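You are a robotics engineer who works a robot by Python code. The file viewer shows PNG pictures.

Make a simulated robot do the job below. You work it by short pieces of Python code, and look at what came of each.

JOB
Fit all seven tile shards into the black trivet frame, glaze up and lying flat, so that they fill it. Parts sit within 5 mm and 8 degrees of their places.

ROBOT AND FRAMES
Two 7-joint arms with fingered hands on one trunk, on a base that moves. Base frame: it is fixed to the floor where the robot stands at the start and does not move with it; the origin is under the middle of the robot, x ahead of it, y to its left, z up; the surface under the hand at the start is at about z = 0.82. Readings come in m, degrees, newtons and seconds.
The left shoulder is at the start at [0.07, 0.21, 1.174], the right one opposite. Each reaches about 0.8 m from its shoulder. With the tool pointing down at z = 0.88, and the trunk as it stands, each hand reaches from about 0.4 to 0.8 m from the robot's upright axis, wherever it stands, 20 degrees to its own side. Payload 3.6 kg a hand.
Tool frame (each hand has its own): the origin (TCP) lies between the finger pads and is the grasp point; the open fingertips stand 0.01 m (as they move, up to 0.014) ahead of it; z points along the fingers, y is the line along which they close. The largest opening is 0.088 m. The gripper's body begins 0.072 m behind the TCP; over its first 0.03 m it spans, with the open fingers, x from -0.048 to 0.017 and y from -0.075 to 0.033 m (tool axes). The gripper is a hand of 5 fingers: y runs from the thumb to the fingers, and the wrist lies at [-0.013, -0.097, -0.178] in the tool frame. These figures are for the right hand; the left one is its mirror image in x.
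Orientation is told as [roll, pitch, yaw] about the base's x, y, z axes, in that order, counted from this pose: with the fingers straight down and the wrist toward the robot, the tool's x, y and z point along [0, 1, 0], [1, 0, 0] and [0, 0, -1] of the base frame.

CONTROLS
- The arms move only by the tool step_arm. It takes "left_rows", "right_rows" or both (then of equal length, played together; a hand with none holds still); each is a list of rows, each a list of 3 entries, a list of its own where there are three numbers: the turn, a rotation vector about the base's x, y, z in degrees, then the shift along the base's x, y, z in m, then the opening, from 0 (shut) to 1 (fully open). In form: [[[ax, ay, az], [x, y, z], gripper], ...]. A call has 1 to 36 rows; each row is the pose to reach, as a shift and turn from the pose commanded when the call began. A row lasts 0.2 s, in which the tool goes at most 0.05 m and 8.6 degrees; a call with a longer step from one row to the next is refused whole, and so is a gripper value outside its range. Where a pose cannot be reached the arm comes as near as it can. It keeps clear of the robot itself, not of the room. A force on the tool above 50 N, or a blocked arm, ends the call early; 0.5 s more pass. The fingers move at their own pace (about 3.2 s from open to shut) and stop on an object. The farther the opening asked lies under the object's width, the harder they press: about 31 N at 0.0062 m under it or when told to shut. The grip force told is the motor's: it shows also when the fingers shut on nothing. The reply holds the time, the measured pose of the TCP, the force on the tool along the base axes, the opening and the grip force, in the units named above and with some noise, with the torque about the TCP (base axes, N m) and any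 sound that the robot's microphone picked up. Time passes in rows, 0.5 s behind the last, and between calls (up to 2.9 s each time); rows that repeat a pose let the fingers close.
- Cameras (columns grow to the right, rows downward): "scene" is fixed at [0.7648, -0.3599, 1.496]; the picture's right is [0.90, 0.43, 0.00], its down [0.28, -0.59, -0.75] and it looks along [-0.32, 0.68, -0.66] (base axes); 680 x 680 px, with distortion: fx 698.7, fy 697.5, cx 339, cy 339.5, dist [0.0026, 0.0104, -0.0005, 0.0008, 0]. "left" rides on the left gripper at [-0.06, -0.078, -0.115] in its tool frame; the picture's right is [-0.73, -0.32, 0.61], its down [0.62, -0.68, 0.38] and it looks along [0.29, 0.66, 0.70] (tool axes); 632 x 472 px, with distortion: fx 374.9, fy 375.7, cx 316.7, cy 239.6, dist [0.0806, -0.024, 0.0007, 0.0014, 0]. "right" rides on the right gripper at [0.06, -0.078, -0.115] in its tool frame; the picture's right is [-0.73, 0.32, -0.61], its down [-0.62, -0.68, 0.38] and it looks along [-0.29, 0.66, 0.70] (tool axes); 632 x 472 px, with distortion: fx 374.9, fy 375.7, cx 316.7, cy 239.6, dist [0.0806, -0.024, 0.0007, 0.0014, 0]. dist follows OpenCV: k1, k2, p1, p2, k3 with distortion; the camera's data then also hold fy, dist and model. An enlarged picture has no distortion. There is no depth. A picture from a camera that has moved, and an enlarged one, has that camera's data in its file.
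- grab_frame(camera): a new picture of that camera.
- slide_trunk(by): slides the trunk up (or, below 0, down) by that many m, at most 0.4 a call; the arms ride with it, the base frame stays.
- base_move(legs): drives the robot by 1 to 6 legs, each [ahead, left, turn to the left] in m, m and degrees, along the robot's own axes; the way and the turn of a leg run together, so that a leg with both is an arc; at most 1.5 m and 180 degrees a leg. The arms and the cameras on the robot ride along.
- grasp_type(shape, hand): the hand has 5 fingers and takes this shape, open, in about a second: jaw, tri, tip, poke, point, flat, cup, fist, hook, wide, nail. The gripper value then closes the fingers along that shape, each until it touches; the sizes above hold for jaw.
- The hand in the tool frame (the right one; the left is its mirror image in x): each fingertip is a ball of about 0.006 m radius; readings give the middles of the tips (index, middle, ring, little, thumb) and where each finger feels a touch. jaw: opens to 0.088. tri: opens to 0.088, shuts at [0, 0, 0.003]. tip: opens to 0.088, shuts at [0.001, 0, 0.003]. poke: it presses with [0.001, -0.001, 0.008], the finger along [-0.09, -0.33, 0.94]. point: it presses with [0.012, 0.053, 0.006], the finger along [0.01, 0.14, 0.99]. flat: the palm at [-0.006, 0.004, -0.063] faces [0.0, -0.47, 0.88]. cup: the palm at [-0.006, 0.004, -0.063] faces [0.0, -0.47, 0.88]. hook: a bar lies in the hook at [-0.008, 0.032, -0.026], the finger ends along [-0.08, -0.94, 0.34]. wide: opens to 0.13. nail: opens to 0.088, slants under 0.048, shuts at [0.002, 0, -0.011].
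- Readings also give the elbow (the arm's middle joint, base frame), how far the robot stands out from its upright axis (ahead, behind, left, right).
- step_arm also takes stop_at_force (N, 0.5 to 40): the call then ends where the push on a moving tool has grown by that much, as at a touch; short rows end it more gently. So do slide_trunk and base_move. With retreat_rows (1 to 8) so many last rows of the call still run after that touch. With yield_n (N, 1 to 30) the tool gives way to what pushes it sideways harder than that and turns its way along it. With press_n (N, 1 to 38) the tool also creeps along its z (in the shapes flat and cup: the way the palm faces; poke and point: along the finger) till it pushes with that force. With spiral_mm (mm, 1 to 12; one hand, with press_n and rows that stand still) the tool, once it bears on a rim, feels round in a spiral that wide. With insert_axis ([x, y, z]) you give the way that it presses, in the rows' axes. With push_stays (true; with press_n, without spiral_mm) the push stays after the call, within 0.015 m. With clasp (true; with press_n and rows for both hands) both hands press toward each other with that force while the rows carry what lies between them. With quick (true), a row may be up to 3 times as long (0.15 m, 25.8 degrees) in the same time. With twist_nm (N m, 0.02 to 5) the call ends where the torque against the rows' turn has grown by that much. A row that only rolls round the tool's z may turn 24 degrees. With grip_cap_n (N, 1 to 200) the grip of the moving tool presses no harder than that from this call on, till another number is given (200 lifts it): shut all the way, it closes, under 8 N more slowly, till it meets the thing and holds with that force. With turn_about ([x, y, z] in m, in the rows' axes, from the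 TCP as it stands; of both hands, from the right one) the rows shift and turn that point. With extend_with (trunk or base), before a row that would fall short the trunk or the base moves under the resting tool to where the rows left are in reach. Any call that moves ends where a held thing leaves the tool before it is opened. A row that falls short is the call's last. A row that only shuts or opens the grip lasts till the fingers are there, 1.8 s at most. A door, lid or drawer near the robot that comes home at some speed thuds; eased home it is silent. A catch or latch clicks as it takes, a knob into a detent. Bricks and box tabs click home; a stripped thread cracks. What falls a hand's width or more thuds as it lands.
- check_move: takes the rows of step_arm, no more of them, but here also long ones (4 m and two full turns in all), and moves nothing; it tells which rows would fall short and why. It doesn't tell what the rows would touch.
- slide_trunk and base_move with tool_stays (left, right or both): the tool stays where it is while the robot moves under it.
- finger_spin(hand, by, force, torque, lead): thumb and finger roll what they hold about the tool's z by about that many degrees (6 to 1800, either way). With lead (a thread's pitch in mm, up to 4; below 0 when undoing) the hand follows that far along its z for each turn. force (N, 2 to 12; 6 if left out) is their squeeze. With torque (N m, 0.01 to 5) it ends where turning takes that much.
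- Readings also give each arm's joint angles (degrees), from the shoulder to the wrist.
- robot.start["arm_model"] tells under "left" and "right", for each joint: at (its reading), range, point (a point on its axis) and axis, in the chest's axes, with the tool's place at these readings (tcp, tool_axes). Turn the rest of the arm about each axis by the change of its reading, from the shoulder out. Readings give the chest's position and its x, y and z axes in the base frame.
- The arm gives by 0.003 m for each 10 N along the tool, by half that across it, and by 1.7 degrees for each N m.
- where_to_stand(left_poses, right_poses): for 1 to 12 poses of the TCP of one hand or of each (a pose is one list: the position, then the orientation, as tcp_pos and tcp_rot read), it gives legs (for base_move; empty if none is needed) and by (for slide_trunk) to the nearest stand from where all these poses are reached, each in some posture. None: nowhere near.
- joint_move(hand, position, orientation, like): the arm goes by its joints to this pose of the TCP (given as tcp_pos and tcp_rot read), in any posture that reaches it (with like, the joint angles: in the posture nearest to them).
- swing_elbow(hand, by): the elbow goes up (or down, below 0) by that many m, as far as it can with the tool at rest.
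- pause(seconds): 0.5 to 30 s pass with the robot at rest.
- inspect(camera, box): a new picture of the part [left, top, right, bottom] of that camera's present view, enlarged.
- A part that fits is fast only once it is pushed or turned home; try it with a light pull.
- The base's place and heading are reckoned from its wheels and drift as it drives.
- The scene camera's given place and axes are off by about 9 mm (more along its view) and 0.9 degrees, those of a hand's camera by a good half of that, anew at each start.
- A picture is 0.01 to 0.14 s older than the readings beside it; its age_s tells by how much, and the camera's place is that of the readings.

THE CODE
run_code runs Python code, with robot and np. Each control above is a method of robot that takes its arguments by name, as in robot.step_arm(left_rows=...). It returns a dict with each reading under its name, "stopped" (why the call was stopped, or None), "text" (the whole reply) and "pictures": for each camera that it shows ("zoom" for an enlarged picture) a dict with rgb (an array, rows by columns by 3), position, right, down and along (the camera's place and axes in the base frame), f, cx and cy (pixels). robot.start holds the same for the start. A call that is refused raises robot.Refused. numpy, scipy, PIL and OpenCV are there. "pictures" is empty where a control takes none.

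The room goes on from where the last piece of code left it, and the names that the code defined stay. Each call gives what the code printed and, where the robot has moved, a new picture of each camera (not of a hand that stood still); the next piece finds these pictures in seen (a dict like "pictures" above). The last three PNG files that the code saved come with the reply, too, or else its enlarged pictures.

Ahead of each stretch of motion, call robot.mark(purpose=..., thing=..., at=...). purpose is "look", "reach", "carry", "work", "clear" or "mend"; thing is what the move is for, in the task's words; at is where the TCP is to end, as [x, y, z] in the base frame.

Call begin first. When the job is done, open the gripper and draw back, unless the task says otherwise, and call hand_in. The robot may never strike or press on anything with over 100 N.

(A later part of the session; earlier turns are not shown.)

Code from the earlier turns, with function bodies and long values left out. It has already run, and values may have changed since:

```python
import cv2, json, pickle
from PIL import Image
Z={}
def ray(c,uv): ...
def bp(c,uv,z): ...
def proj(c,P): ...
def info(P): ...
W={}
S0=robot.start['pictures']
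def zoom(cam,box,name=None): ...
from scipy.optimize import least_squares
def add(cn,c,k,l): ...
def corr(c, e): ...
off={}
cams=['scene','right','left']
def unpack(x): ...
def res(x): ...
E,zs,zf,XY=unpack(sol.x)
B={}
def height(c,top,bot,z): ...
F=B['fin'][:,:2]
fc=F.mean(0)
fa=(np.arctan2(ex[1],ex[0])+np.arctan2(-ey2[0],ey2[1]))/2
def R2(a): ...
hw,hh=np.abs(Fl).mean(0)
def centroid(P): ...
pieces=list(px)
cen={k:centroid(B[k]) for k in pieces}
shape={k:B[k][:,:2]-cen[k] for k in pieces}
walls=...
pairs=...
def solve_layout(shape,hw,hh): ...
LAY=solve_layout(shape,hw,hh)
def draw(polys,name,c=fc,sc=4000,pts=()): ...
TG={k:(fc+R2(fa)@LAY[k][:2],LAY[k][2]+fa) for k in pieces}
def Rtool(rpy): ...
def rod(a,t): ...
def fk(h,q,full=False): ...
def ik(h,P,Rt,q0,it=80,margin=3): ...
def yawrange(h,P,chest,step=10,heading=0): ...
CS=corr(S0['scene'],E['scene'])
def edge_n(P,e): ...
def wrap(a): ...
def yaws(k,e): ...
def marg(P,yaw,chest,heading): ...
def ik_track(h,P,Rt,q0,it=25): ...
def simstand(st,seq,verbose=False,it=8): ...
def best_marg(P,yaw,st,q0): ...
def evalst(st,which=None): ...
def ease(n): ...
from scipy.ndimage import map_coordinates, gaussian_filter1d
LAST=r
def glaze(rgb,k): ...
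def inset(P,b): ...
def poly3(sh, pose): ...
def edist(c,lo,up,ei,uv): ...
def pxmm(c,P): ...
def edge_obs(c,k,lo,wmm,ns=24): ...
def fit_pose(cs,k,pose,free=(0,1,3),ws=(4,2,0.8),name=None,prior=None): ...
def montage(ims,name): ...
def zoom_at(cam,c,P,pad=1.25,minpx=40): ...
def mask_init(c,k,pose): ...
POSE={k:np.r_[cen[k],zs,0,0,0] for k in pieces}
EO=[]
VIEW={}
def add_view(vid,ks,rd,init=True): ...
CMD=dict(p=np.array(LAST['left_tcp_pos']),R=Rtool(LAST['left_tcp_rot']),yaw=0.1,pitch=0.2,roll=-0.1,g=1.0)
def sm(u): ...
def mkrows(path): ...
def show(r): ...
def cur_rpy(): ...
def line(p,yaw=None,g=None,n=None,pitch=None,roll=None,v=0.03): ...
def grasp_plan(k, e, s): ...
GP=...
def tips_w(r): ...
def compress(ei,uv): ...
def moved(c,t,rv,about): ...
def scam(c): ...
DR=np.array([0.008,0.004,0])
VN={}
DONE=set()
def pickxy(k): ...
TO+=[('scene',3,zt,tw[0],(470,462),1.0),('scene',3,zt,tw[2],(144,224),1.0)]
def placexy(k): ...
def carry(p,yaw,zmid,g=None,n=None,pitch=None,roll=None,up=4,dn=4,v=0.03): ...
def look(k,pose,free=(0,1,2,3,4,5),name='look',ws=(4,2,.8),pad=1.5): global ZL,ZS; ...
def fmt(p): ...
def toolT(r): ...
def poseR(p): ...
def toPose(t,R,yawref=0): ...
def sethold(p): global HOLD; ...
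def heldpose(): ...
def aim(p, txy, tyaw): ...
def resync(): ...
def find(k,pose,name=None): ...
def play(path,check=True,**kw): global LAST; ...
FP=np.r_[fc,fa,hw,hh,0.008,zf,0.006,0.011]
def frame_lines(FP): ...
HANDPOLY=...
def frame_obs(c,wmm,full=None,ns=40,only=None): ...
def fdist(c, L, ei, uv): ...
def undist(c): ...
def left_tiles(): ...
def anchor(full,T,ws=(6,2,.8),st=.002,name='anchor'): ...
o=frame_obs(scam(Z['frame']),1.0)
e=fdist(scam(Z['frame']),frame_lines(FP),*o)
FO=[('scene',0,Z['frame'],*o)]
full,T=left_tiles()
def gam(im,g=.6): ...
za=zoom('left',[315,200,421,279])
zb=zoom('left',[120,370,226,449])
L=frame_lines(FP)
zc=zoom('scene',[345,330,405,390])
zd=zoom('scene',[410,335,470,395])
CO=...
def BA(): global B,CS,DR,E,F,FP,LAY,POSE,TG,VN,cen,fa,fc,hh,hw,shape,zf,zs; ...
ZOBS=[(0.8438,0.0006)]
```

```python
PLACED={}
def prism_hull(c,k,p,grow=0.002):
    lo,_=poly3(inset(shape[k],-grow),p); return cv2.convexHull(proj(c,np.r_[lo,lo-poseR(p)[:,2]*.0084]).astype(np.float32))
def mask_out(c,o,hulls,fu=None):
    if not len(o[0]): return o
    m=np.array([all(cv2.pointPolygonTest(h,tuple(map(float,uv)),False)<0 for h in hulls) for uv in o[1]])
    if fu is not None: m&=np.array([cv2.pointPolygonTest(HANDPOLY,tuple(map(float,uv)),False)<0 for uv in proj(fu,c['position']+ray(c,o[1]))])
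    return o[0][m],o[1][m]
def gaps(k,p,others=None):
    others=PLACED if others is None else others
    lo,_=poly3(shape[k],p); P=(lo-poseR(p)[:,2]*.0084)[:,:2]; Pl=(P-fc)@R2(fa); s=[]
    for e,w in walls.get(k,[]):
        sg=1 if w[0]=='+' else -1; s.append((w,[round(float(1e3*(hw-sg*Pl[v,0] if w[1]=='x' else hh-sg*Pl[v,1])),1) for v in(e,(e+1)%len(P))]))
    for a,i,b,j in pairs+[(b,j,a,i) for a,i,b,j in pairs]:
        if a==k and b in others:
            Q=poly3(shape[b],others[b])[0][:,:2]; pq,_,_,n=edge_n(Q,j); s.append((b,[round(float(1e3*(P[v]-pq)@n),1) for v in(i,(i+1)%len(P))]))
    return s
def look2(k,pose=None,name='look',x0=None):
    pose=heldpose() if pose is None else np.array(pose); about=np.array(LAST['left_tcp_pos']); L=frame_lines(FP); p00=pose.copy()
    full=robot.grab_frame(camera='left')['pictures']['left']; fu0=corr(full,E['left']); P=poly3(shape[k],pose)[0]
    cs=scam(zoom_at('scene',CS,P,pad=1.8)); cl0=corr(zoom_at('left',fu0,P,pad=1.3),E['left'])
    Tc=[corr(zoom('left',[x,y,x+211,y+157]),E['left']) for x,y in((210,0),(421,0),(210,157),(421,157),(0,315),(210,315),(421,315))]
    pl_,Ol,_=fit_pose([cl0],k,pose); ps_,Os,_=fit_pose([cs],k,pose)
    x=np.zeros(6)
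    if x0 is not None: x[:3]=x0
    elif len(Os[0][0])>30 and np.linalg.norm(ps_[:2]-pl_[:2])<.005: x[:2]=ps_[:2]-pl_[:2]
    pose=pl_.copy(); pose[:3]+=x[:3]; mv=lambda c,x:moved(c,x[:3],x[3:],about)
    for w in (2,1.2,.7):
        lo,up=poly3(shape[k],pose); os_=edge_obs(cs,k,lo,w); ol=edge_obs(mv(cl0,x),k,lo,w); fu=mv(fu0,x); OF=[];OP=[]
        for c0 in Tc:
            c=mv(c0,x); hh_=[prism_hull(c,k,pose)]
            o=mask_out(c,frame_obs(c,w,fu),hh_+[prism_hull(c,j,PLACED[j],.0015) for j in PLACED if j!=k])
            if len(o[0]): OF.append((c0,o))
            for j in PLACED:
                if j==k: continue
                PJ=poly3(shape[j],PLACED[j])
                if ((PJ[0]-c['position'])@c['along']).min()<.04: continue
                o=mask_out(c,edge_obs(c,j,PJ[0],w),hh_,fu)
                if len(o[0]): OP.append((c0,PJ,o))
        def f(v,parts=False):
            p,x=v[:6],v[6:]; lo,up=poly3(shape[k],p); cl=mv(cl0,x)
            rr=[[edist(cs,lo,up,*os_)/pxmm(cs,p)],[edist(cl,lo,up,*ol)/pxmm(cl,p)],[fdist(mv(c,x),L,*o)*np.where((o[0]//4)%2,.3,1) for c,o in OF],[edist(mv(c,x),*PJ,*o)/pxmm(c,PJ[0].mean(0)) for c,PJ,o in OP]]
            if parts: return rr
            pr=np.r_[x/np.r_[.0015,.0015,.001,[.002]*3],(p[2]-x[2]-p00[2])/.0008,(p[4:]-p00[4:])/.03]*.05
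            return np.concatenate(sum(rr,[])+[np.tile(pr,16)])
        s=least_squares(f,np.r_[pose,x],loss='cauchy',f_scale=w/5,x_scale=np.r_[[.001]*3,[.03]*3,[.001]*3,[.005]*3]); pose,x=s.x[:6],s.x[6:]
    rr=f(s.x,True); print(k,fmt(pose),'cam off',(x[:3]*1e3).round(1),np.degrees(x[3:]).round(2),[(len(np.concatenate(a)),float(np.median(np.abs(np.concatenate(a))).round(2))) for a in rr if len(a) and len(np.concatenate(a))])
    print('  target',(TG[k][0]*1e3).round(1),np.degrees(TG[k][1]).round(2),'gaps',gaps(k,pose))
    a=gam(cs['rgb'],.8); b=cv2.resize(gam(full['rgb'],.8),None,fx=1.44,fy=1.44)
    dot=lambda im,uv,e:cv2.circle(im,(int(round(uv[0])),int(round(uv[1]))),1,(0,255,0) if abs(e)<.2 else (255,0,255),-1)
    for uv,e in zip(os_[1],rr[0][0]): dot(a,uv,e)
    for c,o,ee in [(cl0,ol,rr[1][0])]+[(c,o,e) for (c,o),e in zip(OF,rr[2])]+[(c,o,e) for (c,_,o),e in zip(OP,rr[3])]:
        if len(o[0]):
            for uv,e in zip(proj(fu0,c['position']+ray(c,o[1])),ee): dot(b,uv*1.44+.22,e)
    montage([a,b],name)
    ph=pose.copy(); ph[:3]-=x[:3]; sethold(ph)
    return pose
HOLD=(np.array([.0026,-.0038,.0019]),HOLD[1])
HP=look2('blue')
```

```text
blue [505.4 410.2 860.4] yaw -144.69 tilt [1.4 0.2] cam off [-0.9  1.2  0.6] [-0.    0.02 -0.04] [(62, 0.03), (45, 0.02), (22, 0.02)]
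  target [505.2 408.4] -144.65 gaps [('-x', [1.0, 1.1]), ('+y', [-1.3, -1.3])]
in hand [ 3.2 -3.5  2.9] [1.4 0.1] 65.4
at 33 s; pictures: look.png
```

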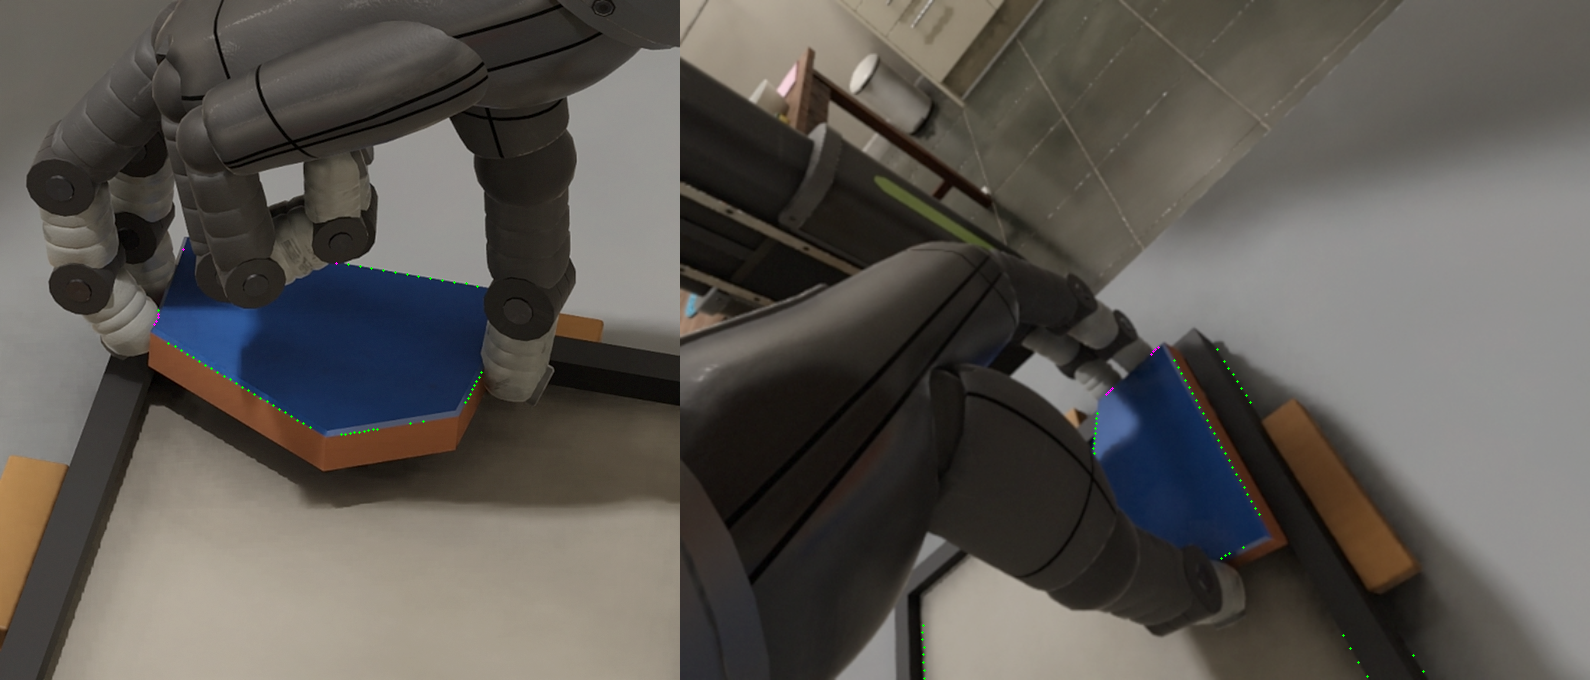

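```python
def nudge(dl,dz=0,dyaw=0,n=4,g=None,**kw):
    d=R2(fa)@(np.array(dl)*1e-3); p0=CMD['p']; a=cur_rpy(); g=CMD['g'] if g is None else g
    return play([(p0+np.r_[d*sm(i/max(1,n*.6)),dz*1e-3*i/n],a+[0,0,dyaw*sm(i/max(1,n*.6))],g) for i in range(1,n+1)],check=False,**kw)
r=nudge([0,-2.3],dz=-5,n=5,stop_at_force=2.0)
HP=look2('blue')
```

```text
stop None | t 34.6 pos [0.5006, 0.4098, 0.858] rot [0.0, -0.1, -169.3] F [0.2, 0.9, 0.2] w 0.0652 gf 6.4
  cmd [0.5005 0.409  0.857 ] -169.3 q [74.4, 64.6, -118.1, 94.2, 104.1, -77.6, -145.9] chest z 1.2861
  tips [[-8.3, 35.1, 4.3], [7.6, 35.4, 2.7], [20.6, -4.0, -54.8], [31.6, -4.2, -59.3], [0.4, -37.8, 3.2]]
   left_touch [[-0.0081, 0.0314, 0.0034], [0.0073, 0.0317, 0.0023], None, None, [-0.0006, -0.0332, 0.0022]]
   left joints allow a turn about the tool's z of [70.0, -120.0]
blue [504.  407.9 856. ] yaw -144.66 tilt [1.4 0.3] cam off [-0.2  0.7  0.6] [ 0.05  0.01 -0.07] [(60, 0.03), (46, 0.02), (18, 0.02)]
  target [505.2 408.4] -144.65 gaps [('-x', [-0.8, -0.7]), ('+y', [0.7, 0.7])]
in hand [ 3.2 -3.   2.6] [1.4 0.1] 65.4
at 35 s; pictures: scene, left, look.png
```

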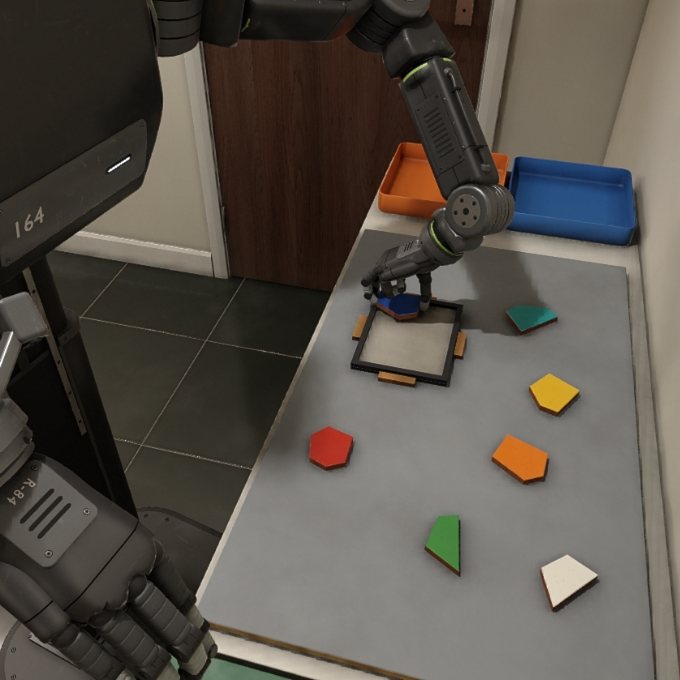

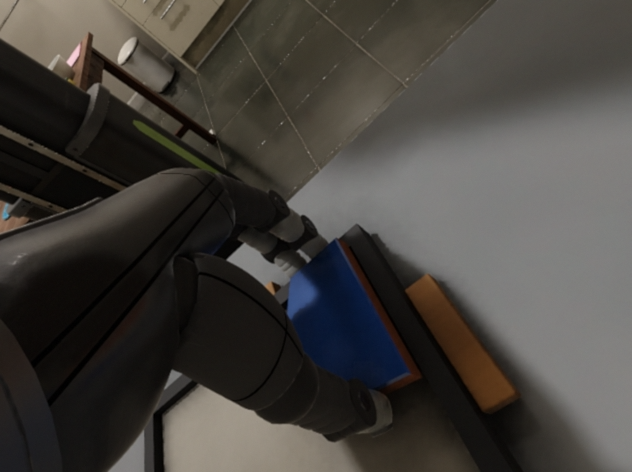

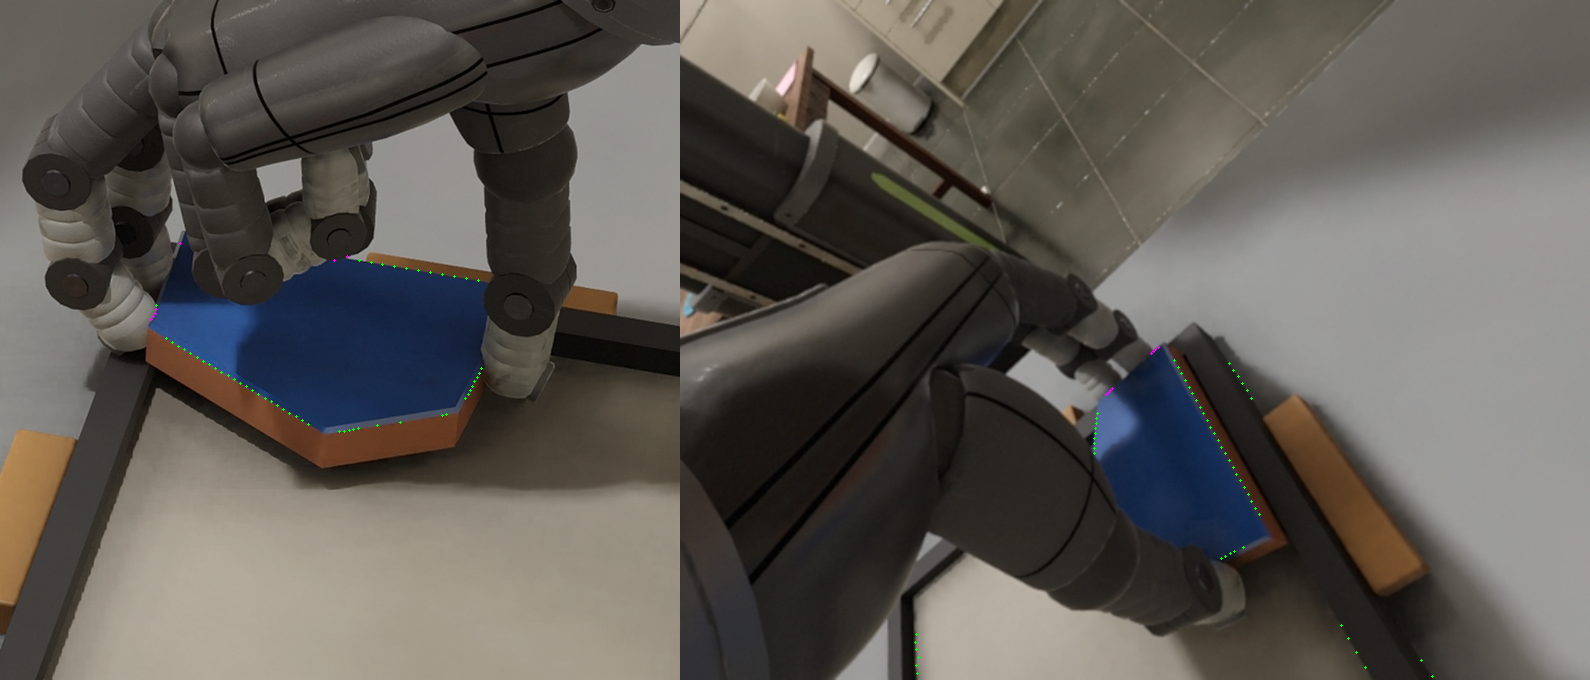

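```python
r=nudge([1.8,-0.1],dz=-1.5,n=3,stop_at_force=2.0)
HP=look2('blue')
```

```text
stop stopped in row 3 (left hand): the force on the tool changed by as much as was asked; the commanded pose now lies on the row's line, as far along as the tool got | t 36.1 pos [0.5024, 0.4095, 0.858] rot [0.0, -0.1, -169.3] F [0.6, -0.4, -1.2] w 0.0632 gf 6.0
  cmd [0.5023 0.4093 0.858 ] -169.3 q [74.3, 64.1, -117.8, 93.6, 104.3, -77.8, -146.0] chest z 1.2861
  tips [[-7.5, 34.6, 3.4], [7.8, 34.4, 3.7], [20.6, -4.0, -54.8], [31.6, -4.2, -59.3], [-0.8, -38.0, 3.3]]
   left_touch [[-0.0075, 0.0311, 0.0041], [0.0077, 0.0307, 0.0039], None, None, [-0.0013, -0.0341, 0.0026]]
   left joints allow a turn about the tool's z of [70.0, -120.0]
   stopped in row 3 (left hand) the force on the tool changed by as much as was asked; the commanded pose now lies on the row's line, as far along as the tool got
blue [507.1 407.5 856.1] yaw -143.73 tilt [2.  0.1] cam off [0.4 1.6 0.4] [ 0.05  0.01 -0.08] [(59, 0.03), (49, 0.02), (16, 0.03)]
  target [505.2 408.4] -144.65 gaps [('-x', [2.4, 1.9]), ('+y', [2.2, 1.1])]
in hand [ 4.3 -3.5  2.3] [1.9 0.4] 64.4
at 36 s; pictures: scene, left, look.png
```

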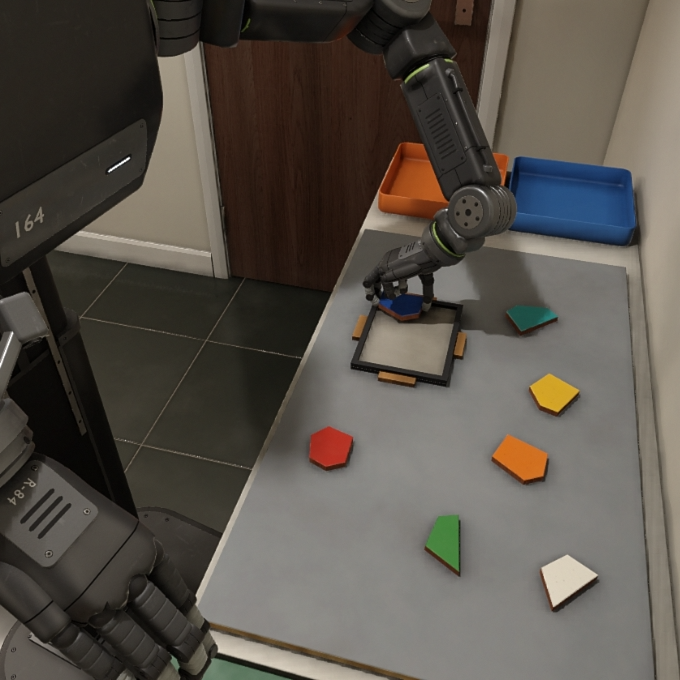

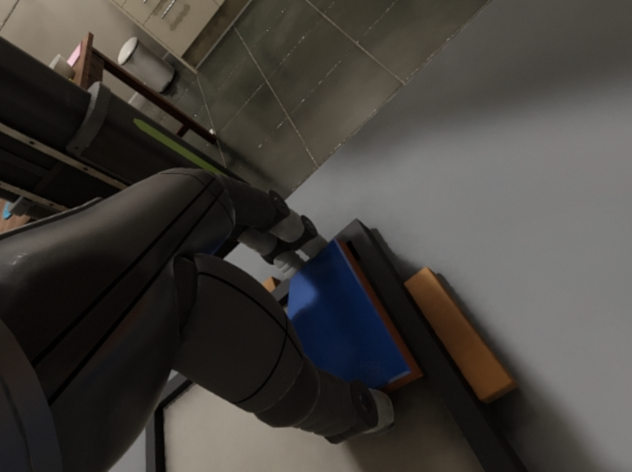

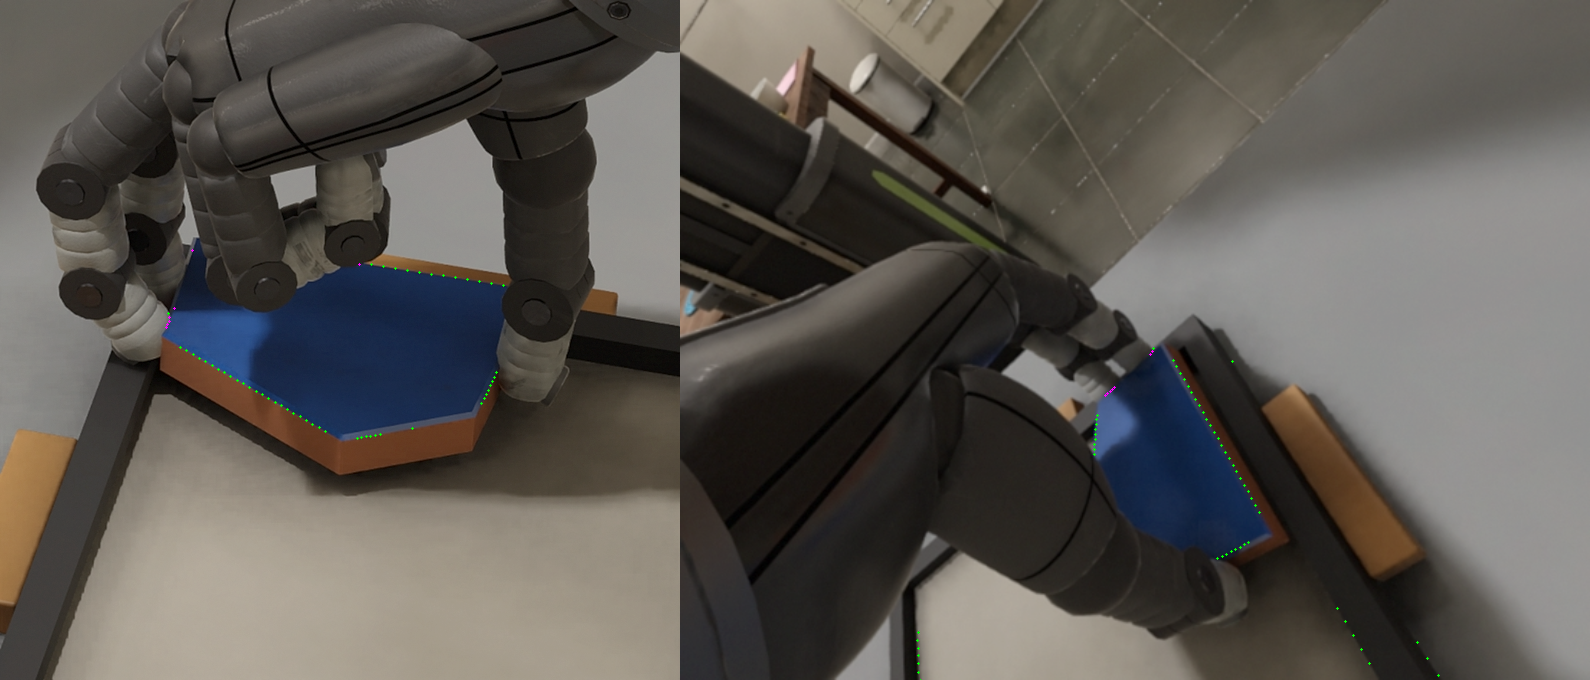

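```python
r=play([(CMD['p'],cur_rpy(),0.84)]*2,check=False)
zin=zf-0.006+0.0084
def settled(k,p,name='a',**kw):
    p=np.array(p); p[2]=zin; p[4:]=0
    c=scam(zoom_at('scene',CS,poly3(shape[k],p)[0],pad=1.6)); p,O,m=fit_pose([c],k,p,name=name,**kw)
    print(k,'flat',fmt(p),np.bincount(O[0][0],minlength=len(shape[k])),round(m,3),'off',((p[:2]-TG[k][0])@R2(fa)*1e3).round(1),round(wrap(np.degrees(p[3]-TG[k][1])),1),gaps(k,p)); return p
PB=settled('blue',HP)
```

```text
stop None | t 38.0 pos [0.5023, 0.4095, 0.8582] rot [0.0, -0.1, -169.3] F [0.1, 0.5, 0.1] w 0.0755 gf 0.2
  cmd [0.5023 0.4093 0.858 ] -169.3 q [74.3, 64.1, -117.8, 93.6, 104.3, -77.8, -145.9] chest z 1.2861
  tips [[-8.0, 42.8, 3.8], [8.5, 42.7, 3.8], [20.5, -6.0, -46.7], [31.3, -6.8, -53.9], [-0.5, -43.7, 2.5]]
   left_mean force [-0.05, 0.08, -0.11]
   right_mean force [0.02, -0.14, 0.19]
   left joints allow a turn about the tool's z of [70.0, -120.0]
blue flat [506.5 409.4 849.1] yaw -143.04 tilt [0. 0.] [16 24  8 13 22] 0.054 off [1.4 0.7] 1.6 [('-x', [2.3, 1.5]), ('+y', [0.9, -1.0])]
at 38 s; pictures: scene, left, a.png
```

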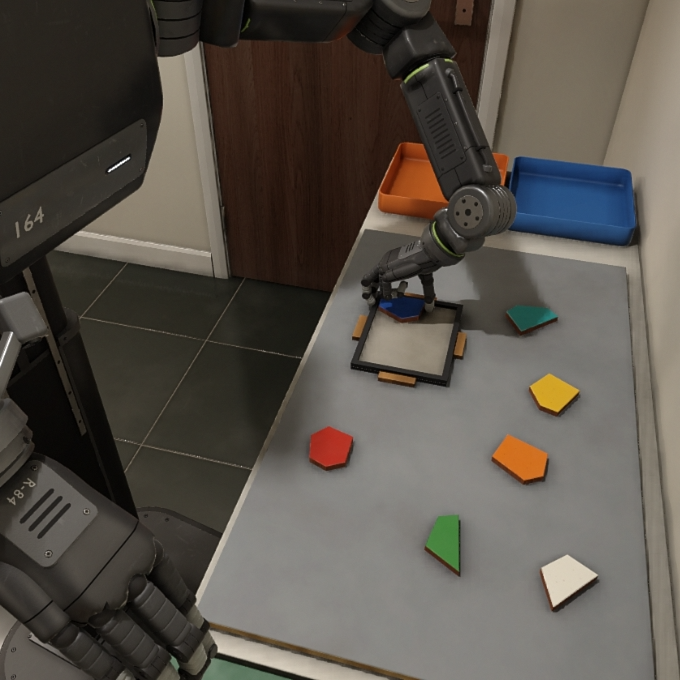

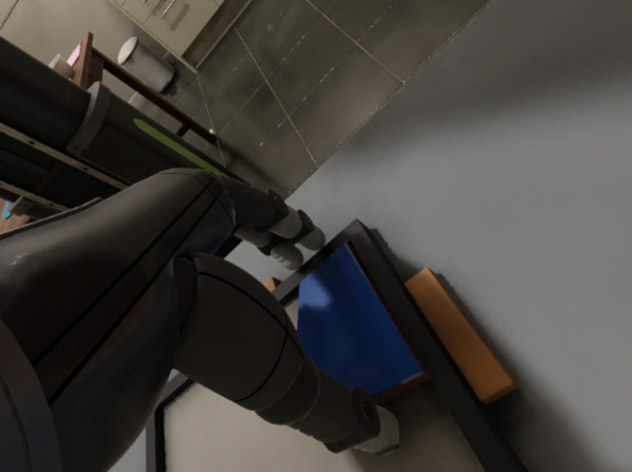

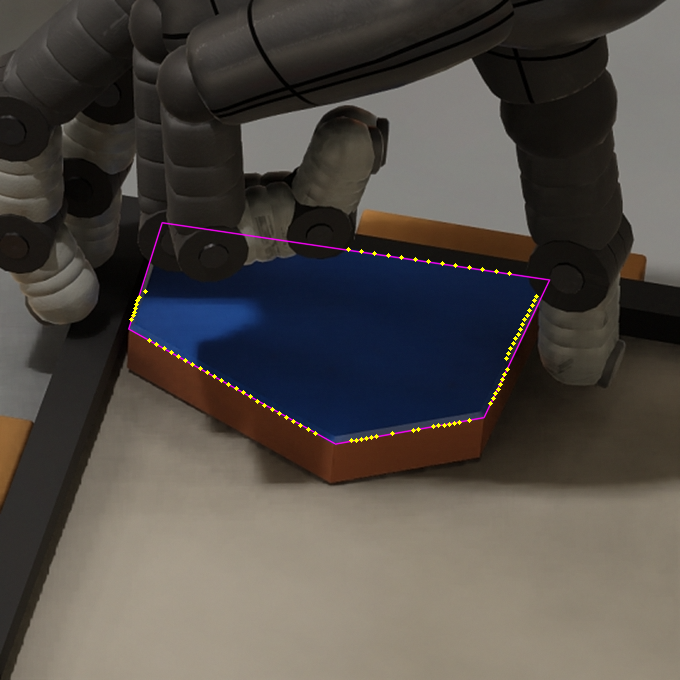

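```python
za=zoom('left',[300,205,406,284]); zb=zoom('left',[370,335,476,414]); montage([gam(za['rgb']),gam(zb['rgb'])],'a')
zc2=zoom('scene',[345,330,405,390]); zd2=zoom('scene',[410,335,470,395])
g_=lambda z:cv2.cvtColor(z['rgb'],cv2.COLOR_RGB2GRAY).astype(np.float32)
for a,b in((zc,zc2),(zd,zd2)):
    for z in (a,b):
        c=scam(z); o=frame_obs(c,1.5,ns=80); e=fdist(c,frame_lines(FP),*o); print([(int(i),int((o[0]==i).sum()),float(np.median(e[o[0]==i]).round(2))) for i in np.unique(o[0])])
hs=HOLD; p=look2('blue',PB); HOLD=hs
```

```text
[(2, 46, -0.01), (7, 36, -1.28), (11, 29, 0.11), (14, 18, 0.19)]
[(2, 46, -0.01), (7, 36, -1.28), (11, 29, 0.11), (14, 18, 0.19)]
[(1, 45, 0.02), (2, 29, 0.0), (13, 3, -0.42), (14, 18, 0.22)]
[(1, 45, 0.03), (2, 29, 0.0), (13, 3, -0.4), (14, 18, 0.22)]
blue [506.8 408.6 849.9] yaw -143.36 tilt [ 0.  -0.3] cam off [0.5 1.7 1.2] [ 0.16  0.15 -0.09] [(70, 0.03), (69, 0.05), (18, 0.11)]
  target [505.2 408.4] -144.65 gaps [('-x', [2.4, 1.8]), ('+y', [1.6, 0.1])]
in hand [ 3.4 -3.5  9.5] [-0.   0.5] 64.1
at 38 s; pictures: a.png, look.png
```

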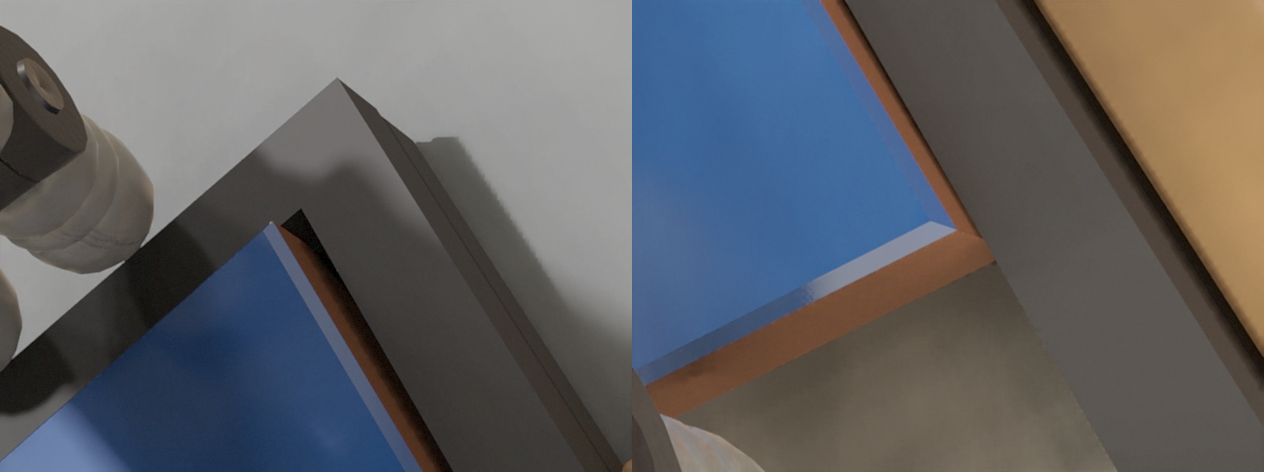

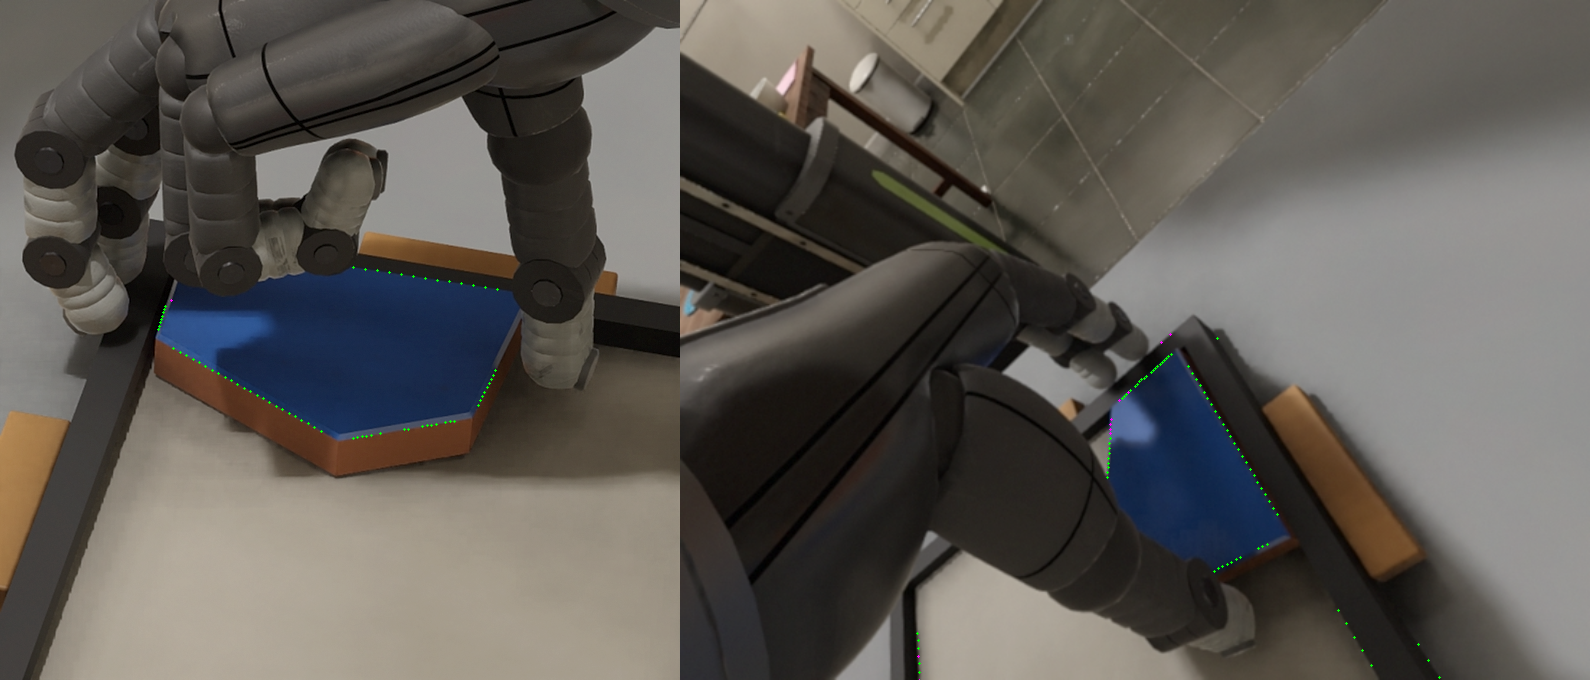

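```python
zin=0.8498
def local_path(steps,g=None,dyaw=0):
    p0=CMD['p']; a=cur_rpy()
    return [(p0+np.r_[R2(fa)@np.array(s[:2]),s[2]]*1e-3,a,CMD['g'] if g is None else g) for s in steps]
st=[(-2.5,0,-0.5),(-3.8,0,-3.5),(-4.3,0,-7)]+[(-4.3-0.7*i,0.3*i,-7) for i in range(1,8)]
path=local_path(st)
robot.mark(purpose='work',thing='blue tile shard',at=path[-1][0].round(4).tolist())
r=play(path,stop_at_force=2.5)
hs=HOLD; PB=look2('blue',settled('blue',PB)); HOLD=hs
def frame_shift():
    out=[]
    for b in ([345,330,405,390],[410,335,470,395]):
        c=scam(zoom('scene',b)); o=frame_obs(c,2.5,ns=80,only=(1,2,11,14)); e=fdist(c,frame_lines(FP),*o); out+=[(int(i),int((o[0]==i).sum()),float(np.median(e[o[0]==i]).round(2))) for i in np.unique(o[0])]
    print('frame',out)
frame_shift()
```

```text
stop None | t 40.4 pos [0.4946, 0.4093, 0.8488] rot [0.0, 0.0, -169.3] F [0.9, 0.4, 1.3] w 0.0757 gf 0.0
  cmd [0.4929 0.4095 0.851 ] -169.3 q [73.0, 64.5, -118.0, 94.1, 103.4, -76.2, -145.8] chest z 1.2861
  tips [[-8.0, 42.8, 3.8], [8.5, 42.7, 3.8], [20.6, -5.2, -46.7], [31.3, -6.8, -53.9], [-0.5, -46.0, 1.6]]
   left_touch [None, None, None, None, [-0.0007, -0.0423, 0.0012]]
   left joints allow a turn about the tool's z of [80.0, -120.0]
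blue flat [504.8 408.4 849.8] yaw -143.55 tilt [0. 0.] [15 24  6 14  8] 0.039 off [-0.5  0. ] 1.1 [('-x', [0.3, -0.3]), ('+y', [1.3, -0.0])]
blue [504.8 408.3 849.9] yaw -143.73 tilt [ 0.1 -0.2] cam off [-0.4  0.4  0.6] [-0.01  0.   -0.04] [(64, 0.03), (44, 0.01), (15, 0.03)]
  target [505.2 408.4] -144.65 gaps [('-x', [0.3, -0.2]), ('+y', [1.2, 0.1])]
in hand [  3.3 -10.2  -0.5] [0.1 0.2] 64.4
frame [(2, 45, -0.01), (11, 29, 0.12), (14, 18, 0.2), (1, 45, 0.02), (2, 29, 0.0), (14, 18, 0.21)]
at 40 s; pictures: scene, left, a.png, look.png
```

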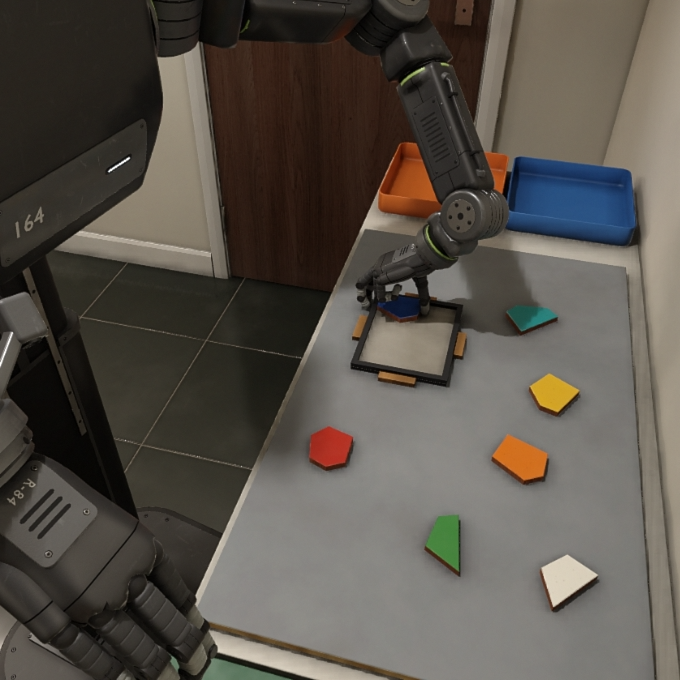

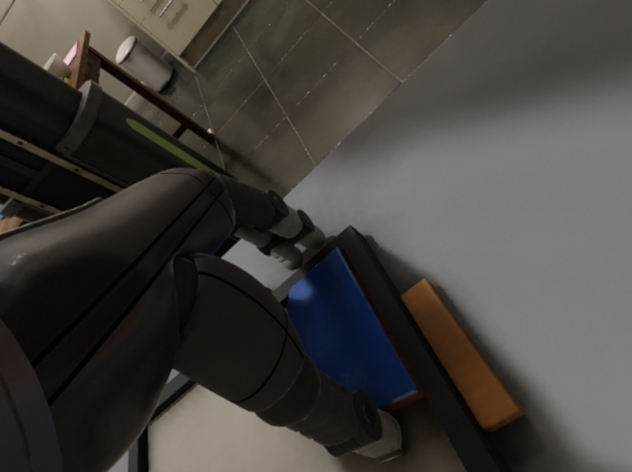

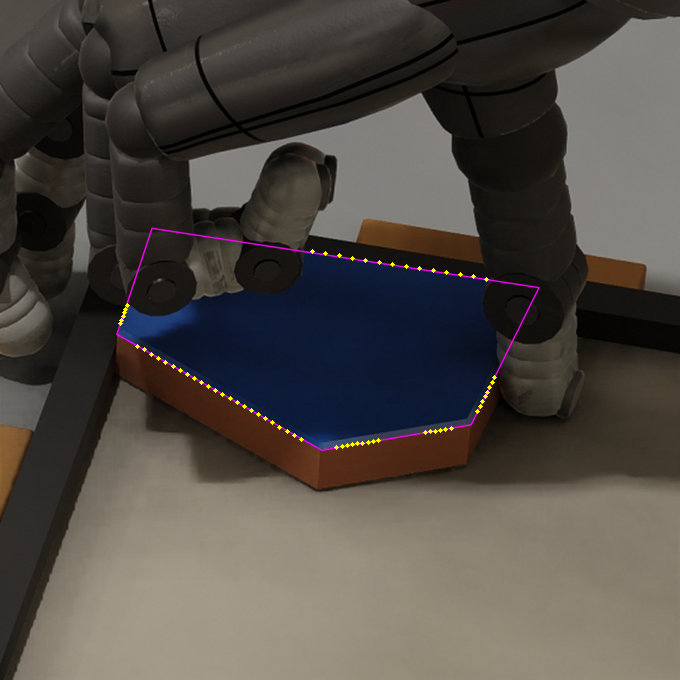

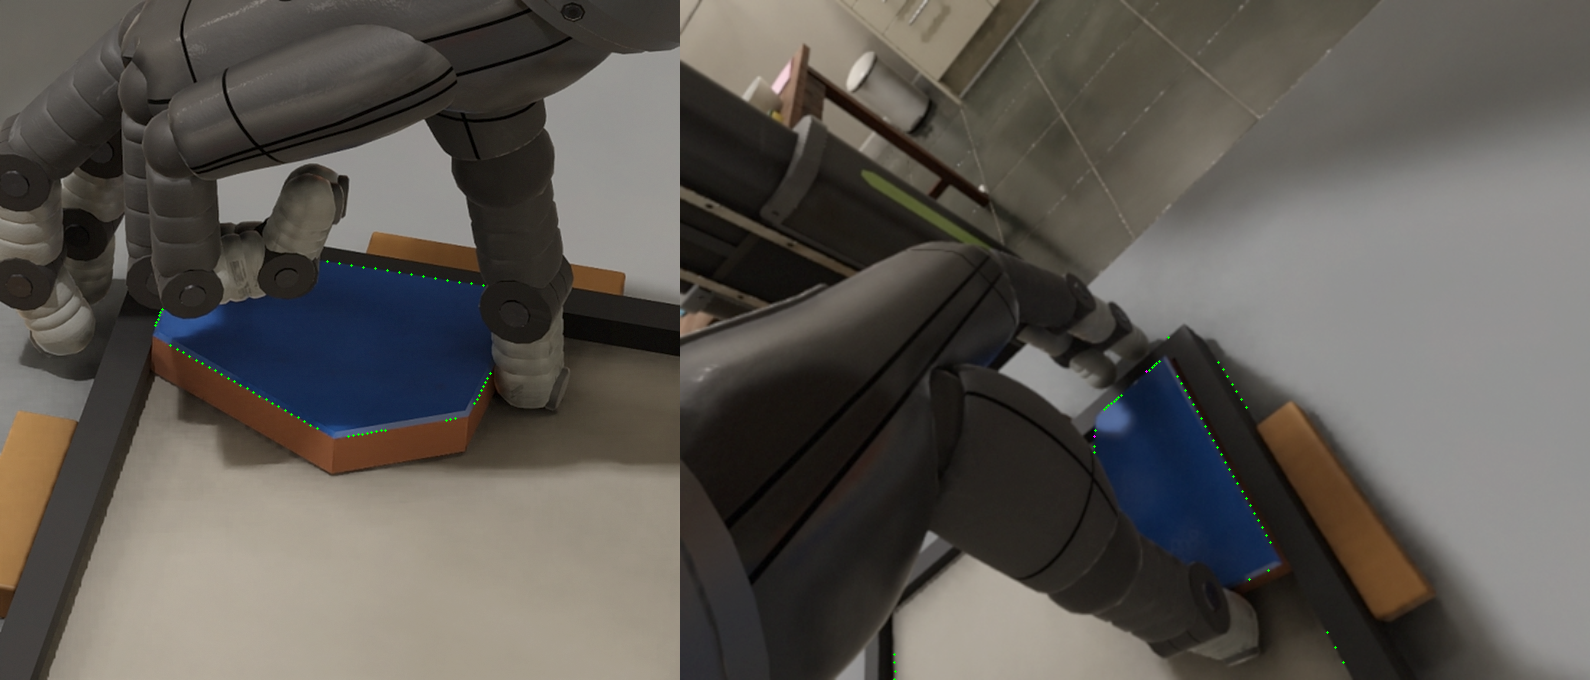

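```python
PLACED['blue']=PB.copy(); PLACED['blue'][4:]=0; CMD['p'][2]=0.849
def grasp_plan(k,e,off_=0.0):
    P=shape[k]; p,q,d,n=edge_n(P,e); s=-(p@d)+off_; a=p+d*s; best=None
    for j in range(len(P)):
        pj,qj,dj,nj=edge_n(P,j)
        if nj@n<-0.3:
            t=(0.006-(a-pj)@nj)/(-n@nj); cc=a-n*t; u=(cc-pj)@dj
            if 0<u<np.linalg.norm(qj-pj): best=(j,t-0.006,u,np.linalg.norm(qj-pj)-u,np.degrees(np.arccos(-n@nj)))
    j,w,u1,u2,an=best; c=a-n*w/2
    print(k,'fingers e',e,'room',round((s-.007)*1e3,1),round((np.linalg.norm(q-p)-s-.007)*1e3,1),'thumb e',j,'room',round(u1*1e3,1),round(u2*1e3,1),'wedge',round(an),'width',round(w*1e3,1),'COM off',round(-(c@d)*1e3,1),round(-(c@n)*1e3,1))
    return dict(c=c,yaw=np.degrees(np.arctan2(n[1],n[0])),w=w)
def transit(p,yaw,zmid,g,back=(0,0),v=0.03,up=3,dn=5,tail=2,lead=2,dpr=5.6):
    p=np.array(p,float); p0=CMD['p']; a=cur_rpy(); b=np.array([0,0,yaw]); back=np.array(back,float)
    m=int(np.ceil(max(np.linalg.norm((p-p0)[:2])/v,abs(b[2]-a[2])/dpr,5))); N=lead+m+tail; out=[]
    for i in range(1,N+1):
        u=sm((i-lead)/m); z=p0[2]+(zmid-p0[2])*sm(i/up)+(p[2]-zmid)*sm((i-(N-dn))/dn); s0=p0[:2]+back
        out.append((np.r_[s0+(p[:2]-s0)*u,z],a+(b-a)*u,g if i>lead+1 else CMD['g']))
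    return out
def reach(k,back=(0,0),extra=0.014):
    pk,yw=pickxy(k); robot.mark(purpose='reach',thing=k+' tile shard',at=[float(pk[0]),float(pk[1]),0.845])
    return play(transit(np.r_[pk,0.860],yw,0.885,(GP[k]['w']+extra)/0.0875,back=back,up=4,tail=0))
def blend(r,gain=.6): CMD['p']=CMD['p']+gain*(np.array(r['left_tcp_pos'])-CMD['p'])
def inhand(k,pose,name='look',free=(0,1,2,3)):
    c0=corr(robot.grab_frame(camera='left')['pictures']['left'],E['left']); c=corr(zoom_at('left',c0,poly3(shape[k],pose)[0],pad=1.35),E['left'])
    p,O,m=fit_pose([c],k,pose,free=free,name=name); print(k,'left cam',fmt(p),np.bincount(O[0][0],minlength=len(shape[k])),round(m,3)); return p
GP['yellow']=grasp_plan('yellow',1)
r=reach('yellow',back=R2(fa)@[0.004,0])
if r: add_view(6,['yellow'],LAST,init=False); print(pickxy('yellow'))
```

```text
yellow fingers e 1 room 20.2 20.0 thumb e 4 room 11.5 28.2 wedge 8 width 49.8 COM off -0.0 1.5
stop None | t 46.7 pos [0.7511, 0.3371, 0.8614] rot [0.3, 0.0, -18.5] F [-0.1, -0.7, -1.1] w 0.0672 gf 0.0
  cmd [0.7489 0.3365 0.86  ] -18.3 q [76.7, 52.5, -118.0, 82.9, 52.1, -17.7, 44.3] chest z 1.2861
  tips [[-7.1, 37.1, 3.8], [7.7, 37.8, 4.4], [21.1, -5.9, -45.9], [29.9, -7.0, -51.7], [0.4, -38.9, 3.5]]
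   left joints allow a turn about the tool's z of [0.0, -140.0]
yellow [-0.4  -1.11 -0.09  0.35] 88 0.029 [0.6582 0.3037 0.9743] [ 0.7167  0.0695 -0.6938]
(array([0.7489, 0.3365]), np.float64(-18.318093922559772))
at 47 s; pictures: scene, left, v_yellow.png
```

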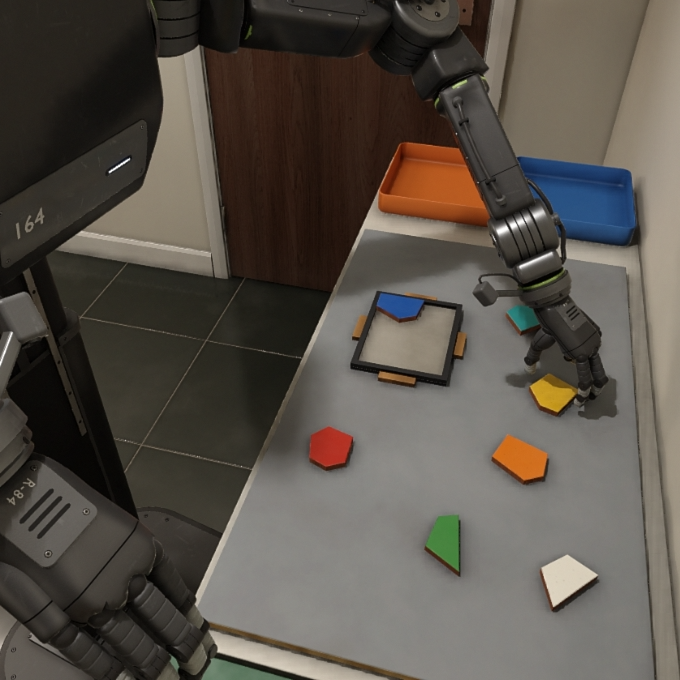

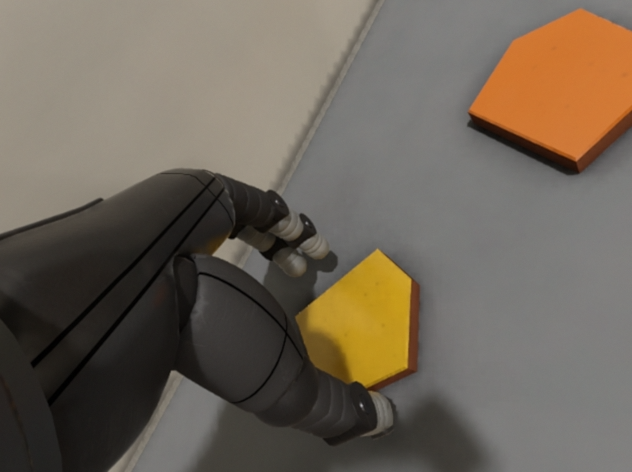

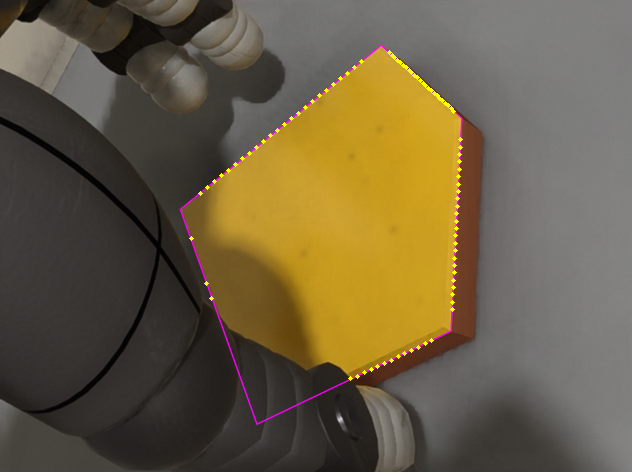

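```python
add_view(6,['orange'],LAST,init=False)
PLACED['blue']=settled('blue',PLACED['blue'],name=None)
def grab(k,cap=6):
    p=inhand(k,POSE[k],name=None); t=np.array(LAST['left_tcp_pos'])
    tgt=np.r_[p[:2]+R2(p[3])@GP[k]['c'],p[2]+0.0018]; d=tgt-t; print('move',(d*1e3).round(1))
    assert np.linalg.norm(d[:2])<.007 and -.022<d[2]<-.01
    p0=CMD['p']; a=cur_rpy()
    r=play([(p0+np.r_[d[:2]*sm(i/2.5),d[2]*sm(i/5)],a,CMD['g']) for i in range(1,6)],check=False)
    if r['stopped'] or r['left_contact_force'][2]>6: return None
    r=play([(CMD['p'],cur_rpy(),(GP[k]['w']-0.012)/0.0875)]*5,check=False,grip_cap_n=cap,press_n=2)
    DONE.add(k); p=inhand(k,POSE[k],name='a'); sethold(p); return p
HP=grab('yellow')
```

```text
orange [-0.35 -1.06  0.28 -0.8 ] 102 0.047 [0.6582 0.3037 0.9743] [ 0.7167  0.0695 -0.6938]
blue flat [503.8 407.9 849.8] yaw -144.32 tilt [0. 0.] [24 24 24 24 24] 0.027 off [-1.6 -0.2] 0.3 [('-x', [-0.9, -1.1]), ('+y', [1.1, 0.7])]
yellow left cam [750.  334.9 843.6] yaw 0.03 tilt [0. 0.] [ 6 23 24 24 13] 0.028
move [ -2.6  -1.7 -16. ]
stop None | t 49.2 pos [0.7462, 0.3352, 0.8452] rot [0.4, -0.1, -18.6] F [-1.1, 0.0, 2.0] w 0.0667 gf 5.4
  cmd [0.7464 0.3348 0.844 ] -18.3 q [72.9, 51.9, -115.7, 81.2, 48.4, -16.8, 46.4] chest z 1.2861
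  tips [[-7.2, 37.8, 3.9], [7.7, 38.1, 4.2], [21.1, -5.9, -45.9], [29.9, -7.0, -51.7], [0.4, -38.9, 3.5]]
   left_touch [[-0.0105, 0.0414, 0.009], None, None, None, [-0.0024, -0.0431, 0.0088]]
   left joints allow a turn about the tool's z of [0.0, -140.0]
stop None | t 50.7 pos [0.7463, 0.3356, 0.8454] rot [0.4, 0.0, -18.6] F [0.0, 0.5, 0.5] w 0.0455 gf 6.0
  cmd [0.7464 0.3348 0.8454] -18.3 q [73.1, 51.9, -115.9, 81.3, 48.8, -16.9, 46.1] chest z 1.2861
  tips [[-7.1, 29.0, 3.9], [6.8, 28.1, 3.3], [20.2, -5.2, -54.0], [30.6, -6.4, -58.9], [-0.2, -30.6, 1.7]]
   left_mean force [0.03, -0.08, 2.32]
   left_touch [[-0.0081, 0.0248, 0.004], [0.0081, 0.0233, 0.0032], None, None, [-0.0011, -0.0263, 0.0031]]
   right_mean force [0.08, 0.05, 0.09]
   left joints allow a turn about the tool's z of [0.0, -140.0]
yellow left cam [747.7 336.6 843.1] yaw 2.12 tilt [0. 0.] [ 0 16 24 24  5] 0.016
in hand [1.4 1.  2.4] [0.4 0. ] 69.3
at 51 s; pictures: scene, left, v_orange.png, a.png
```

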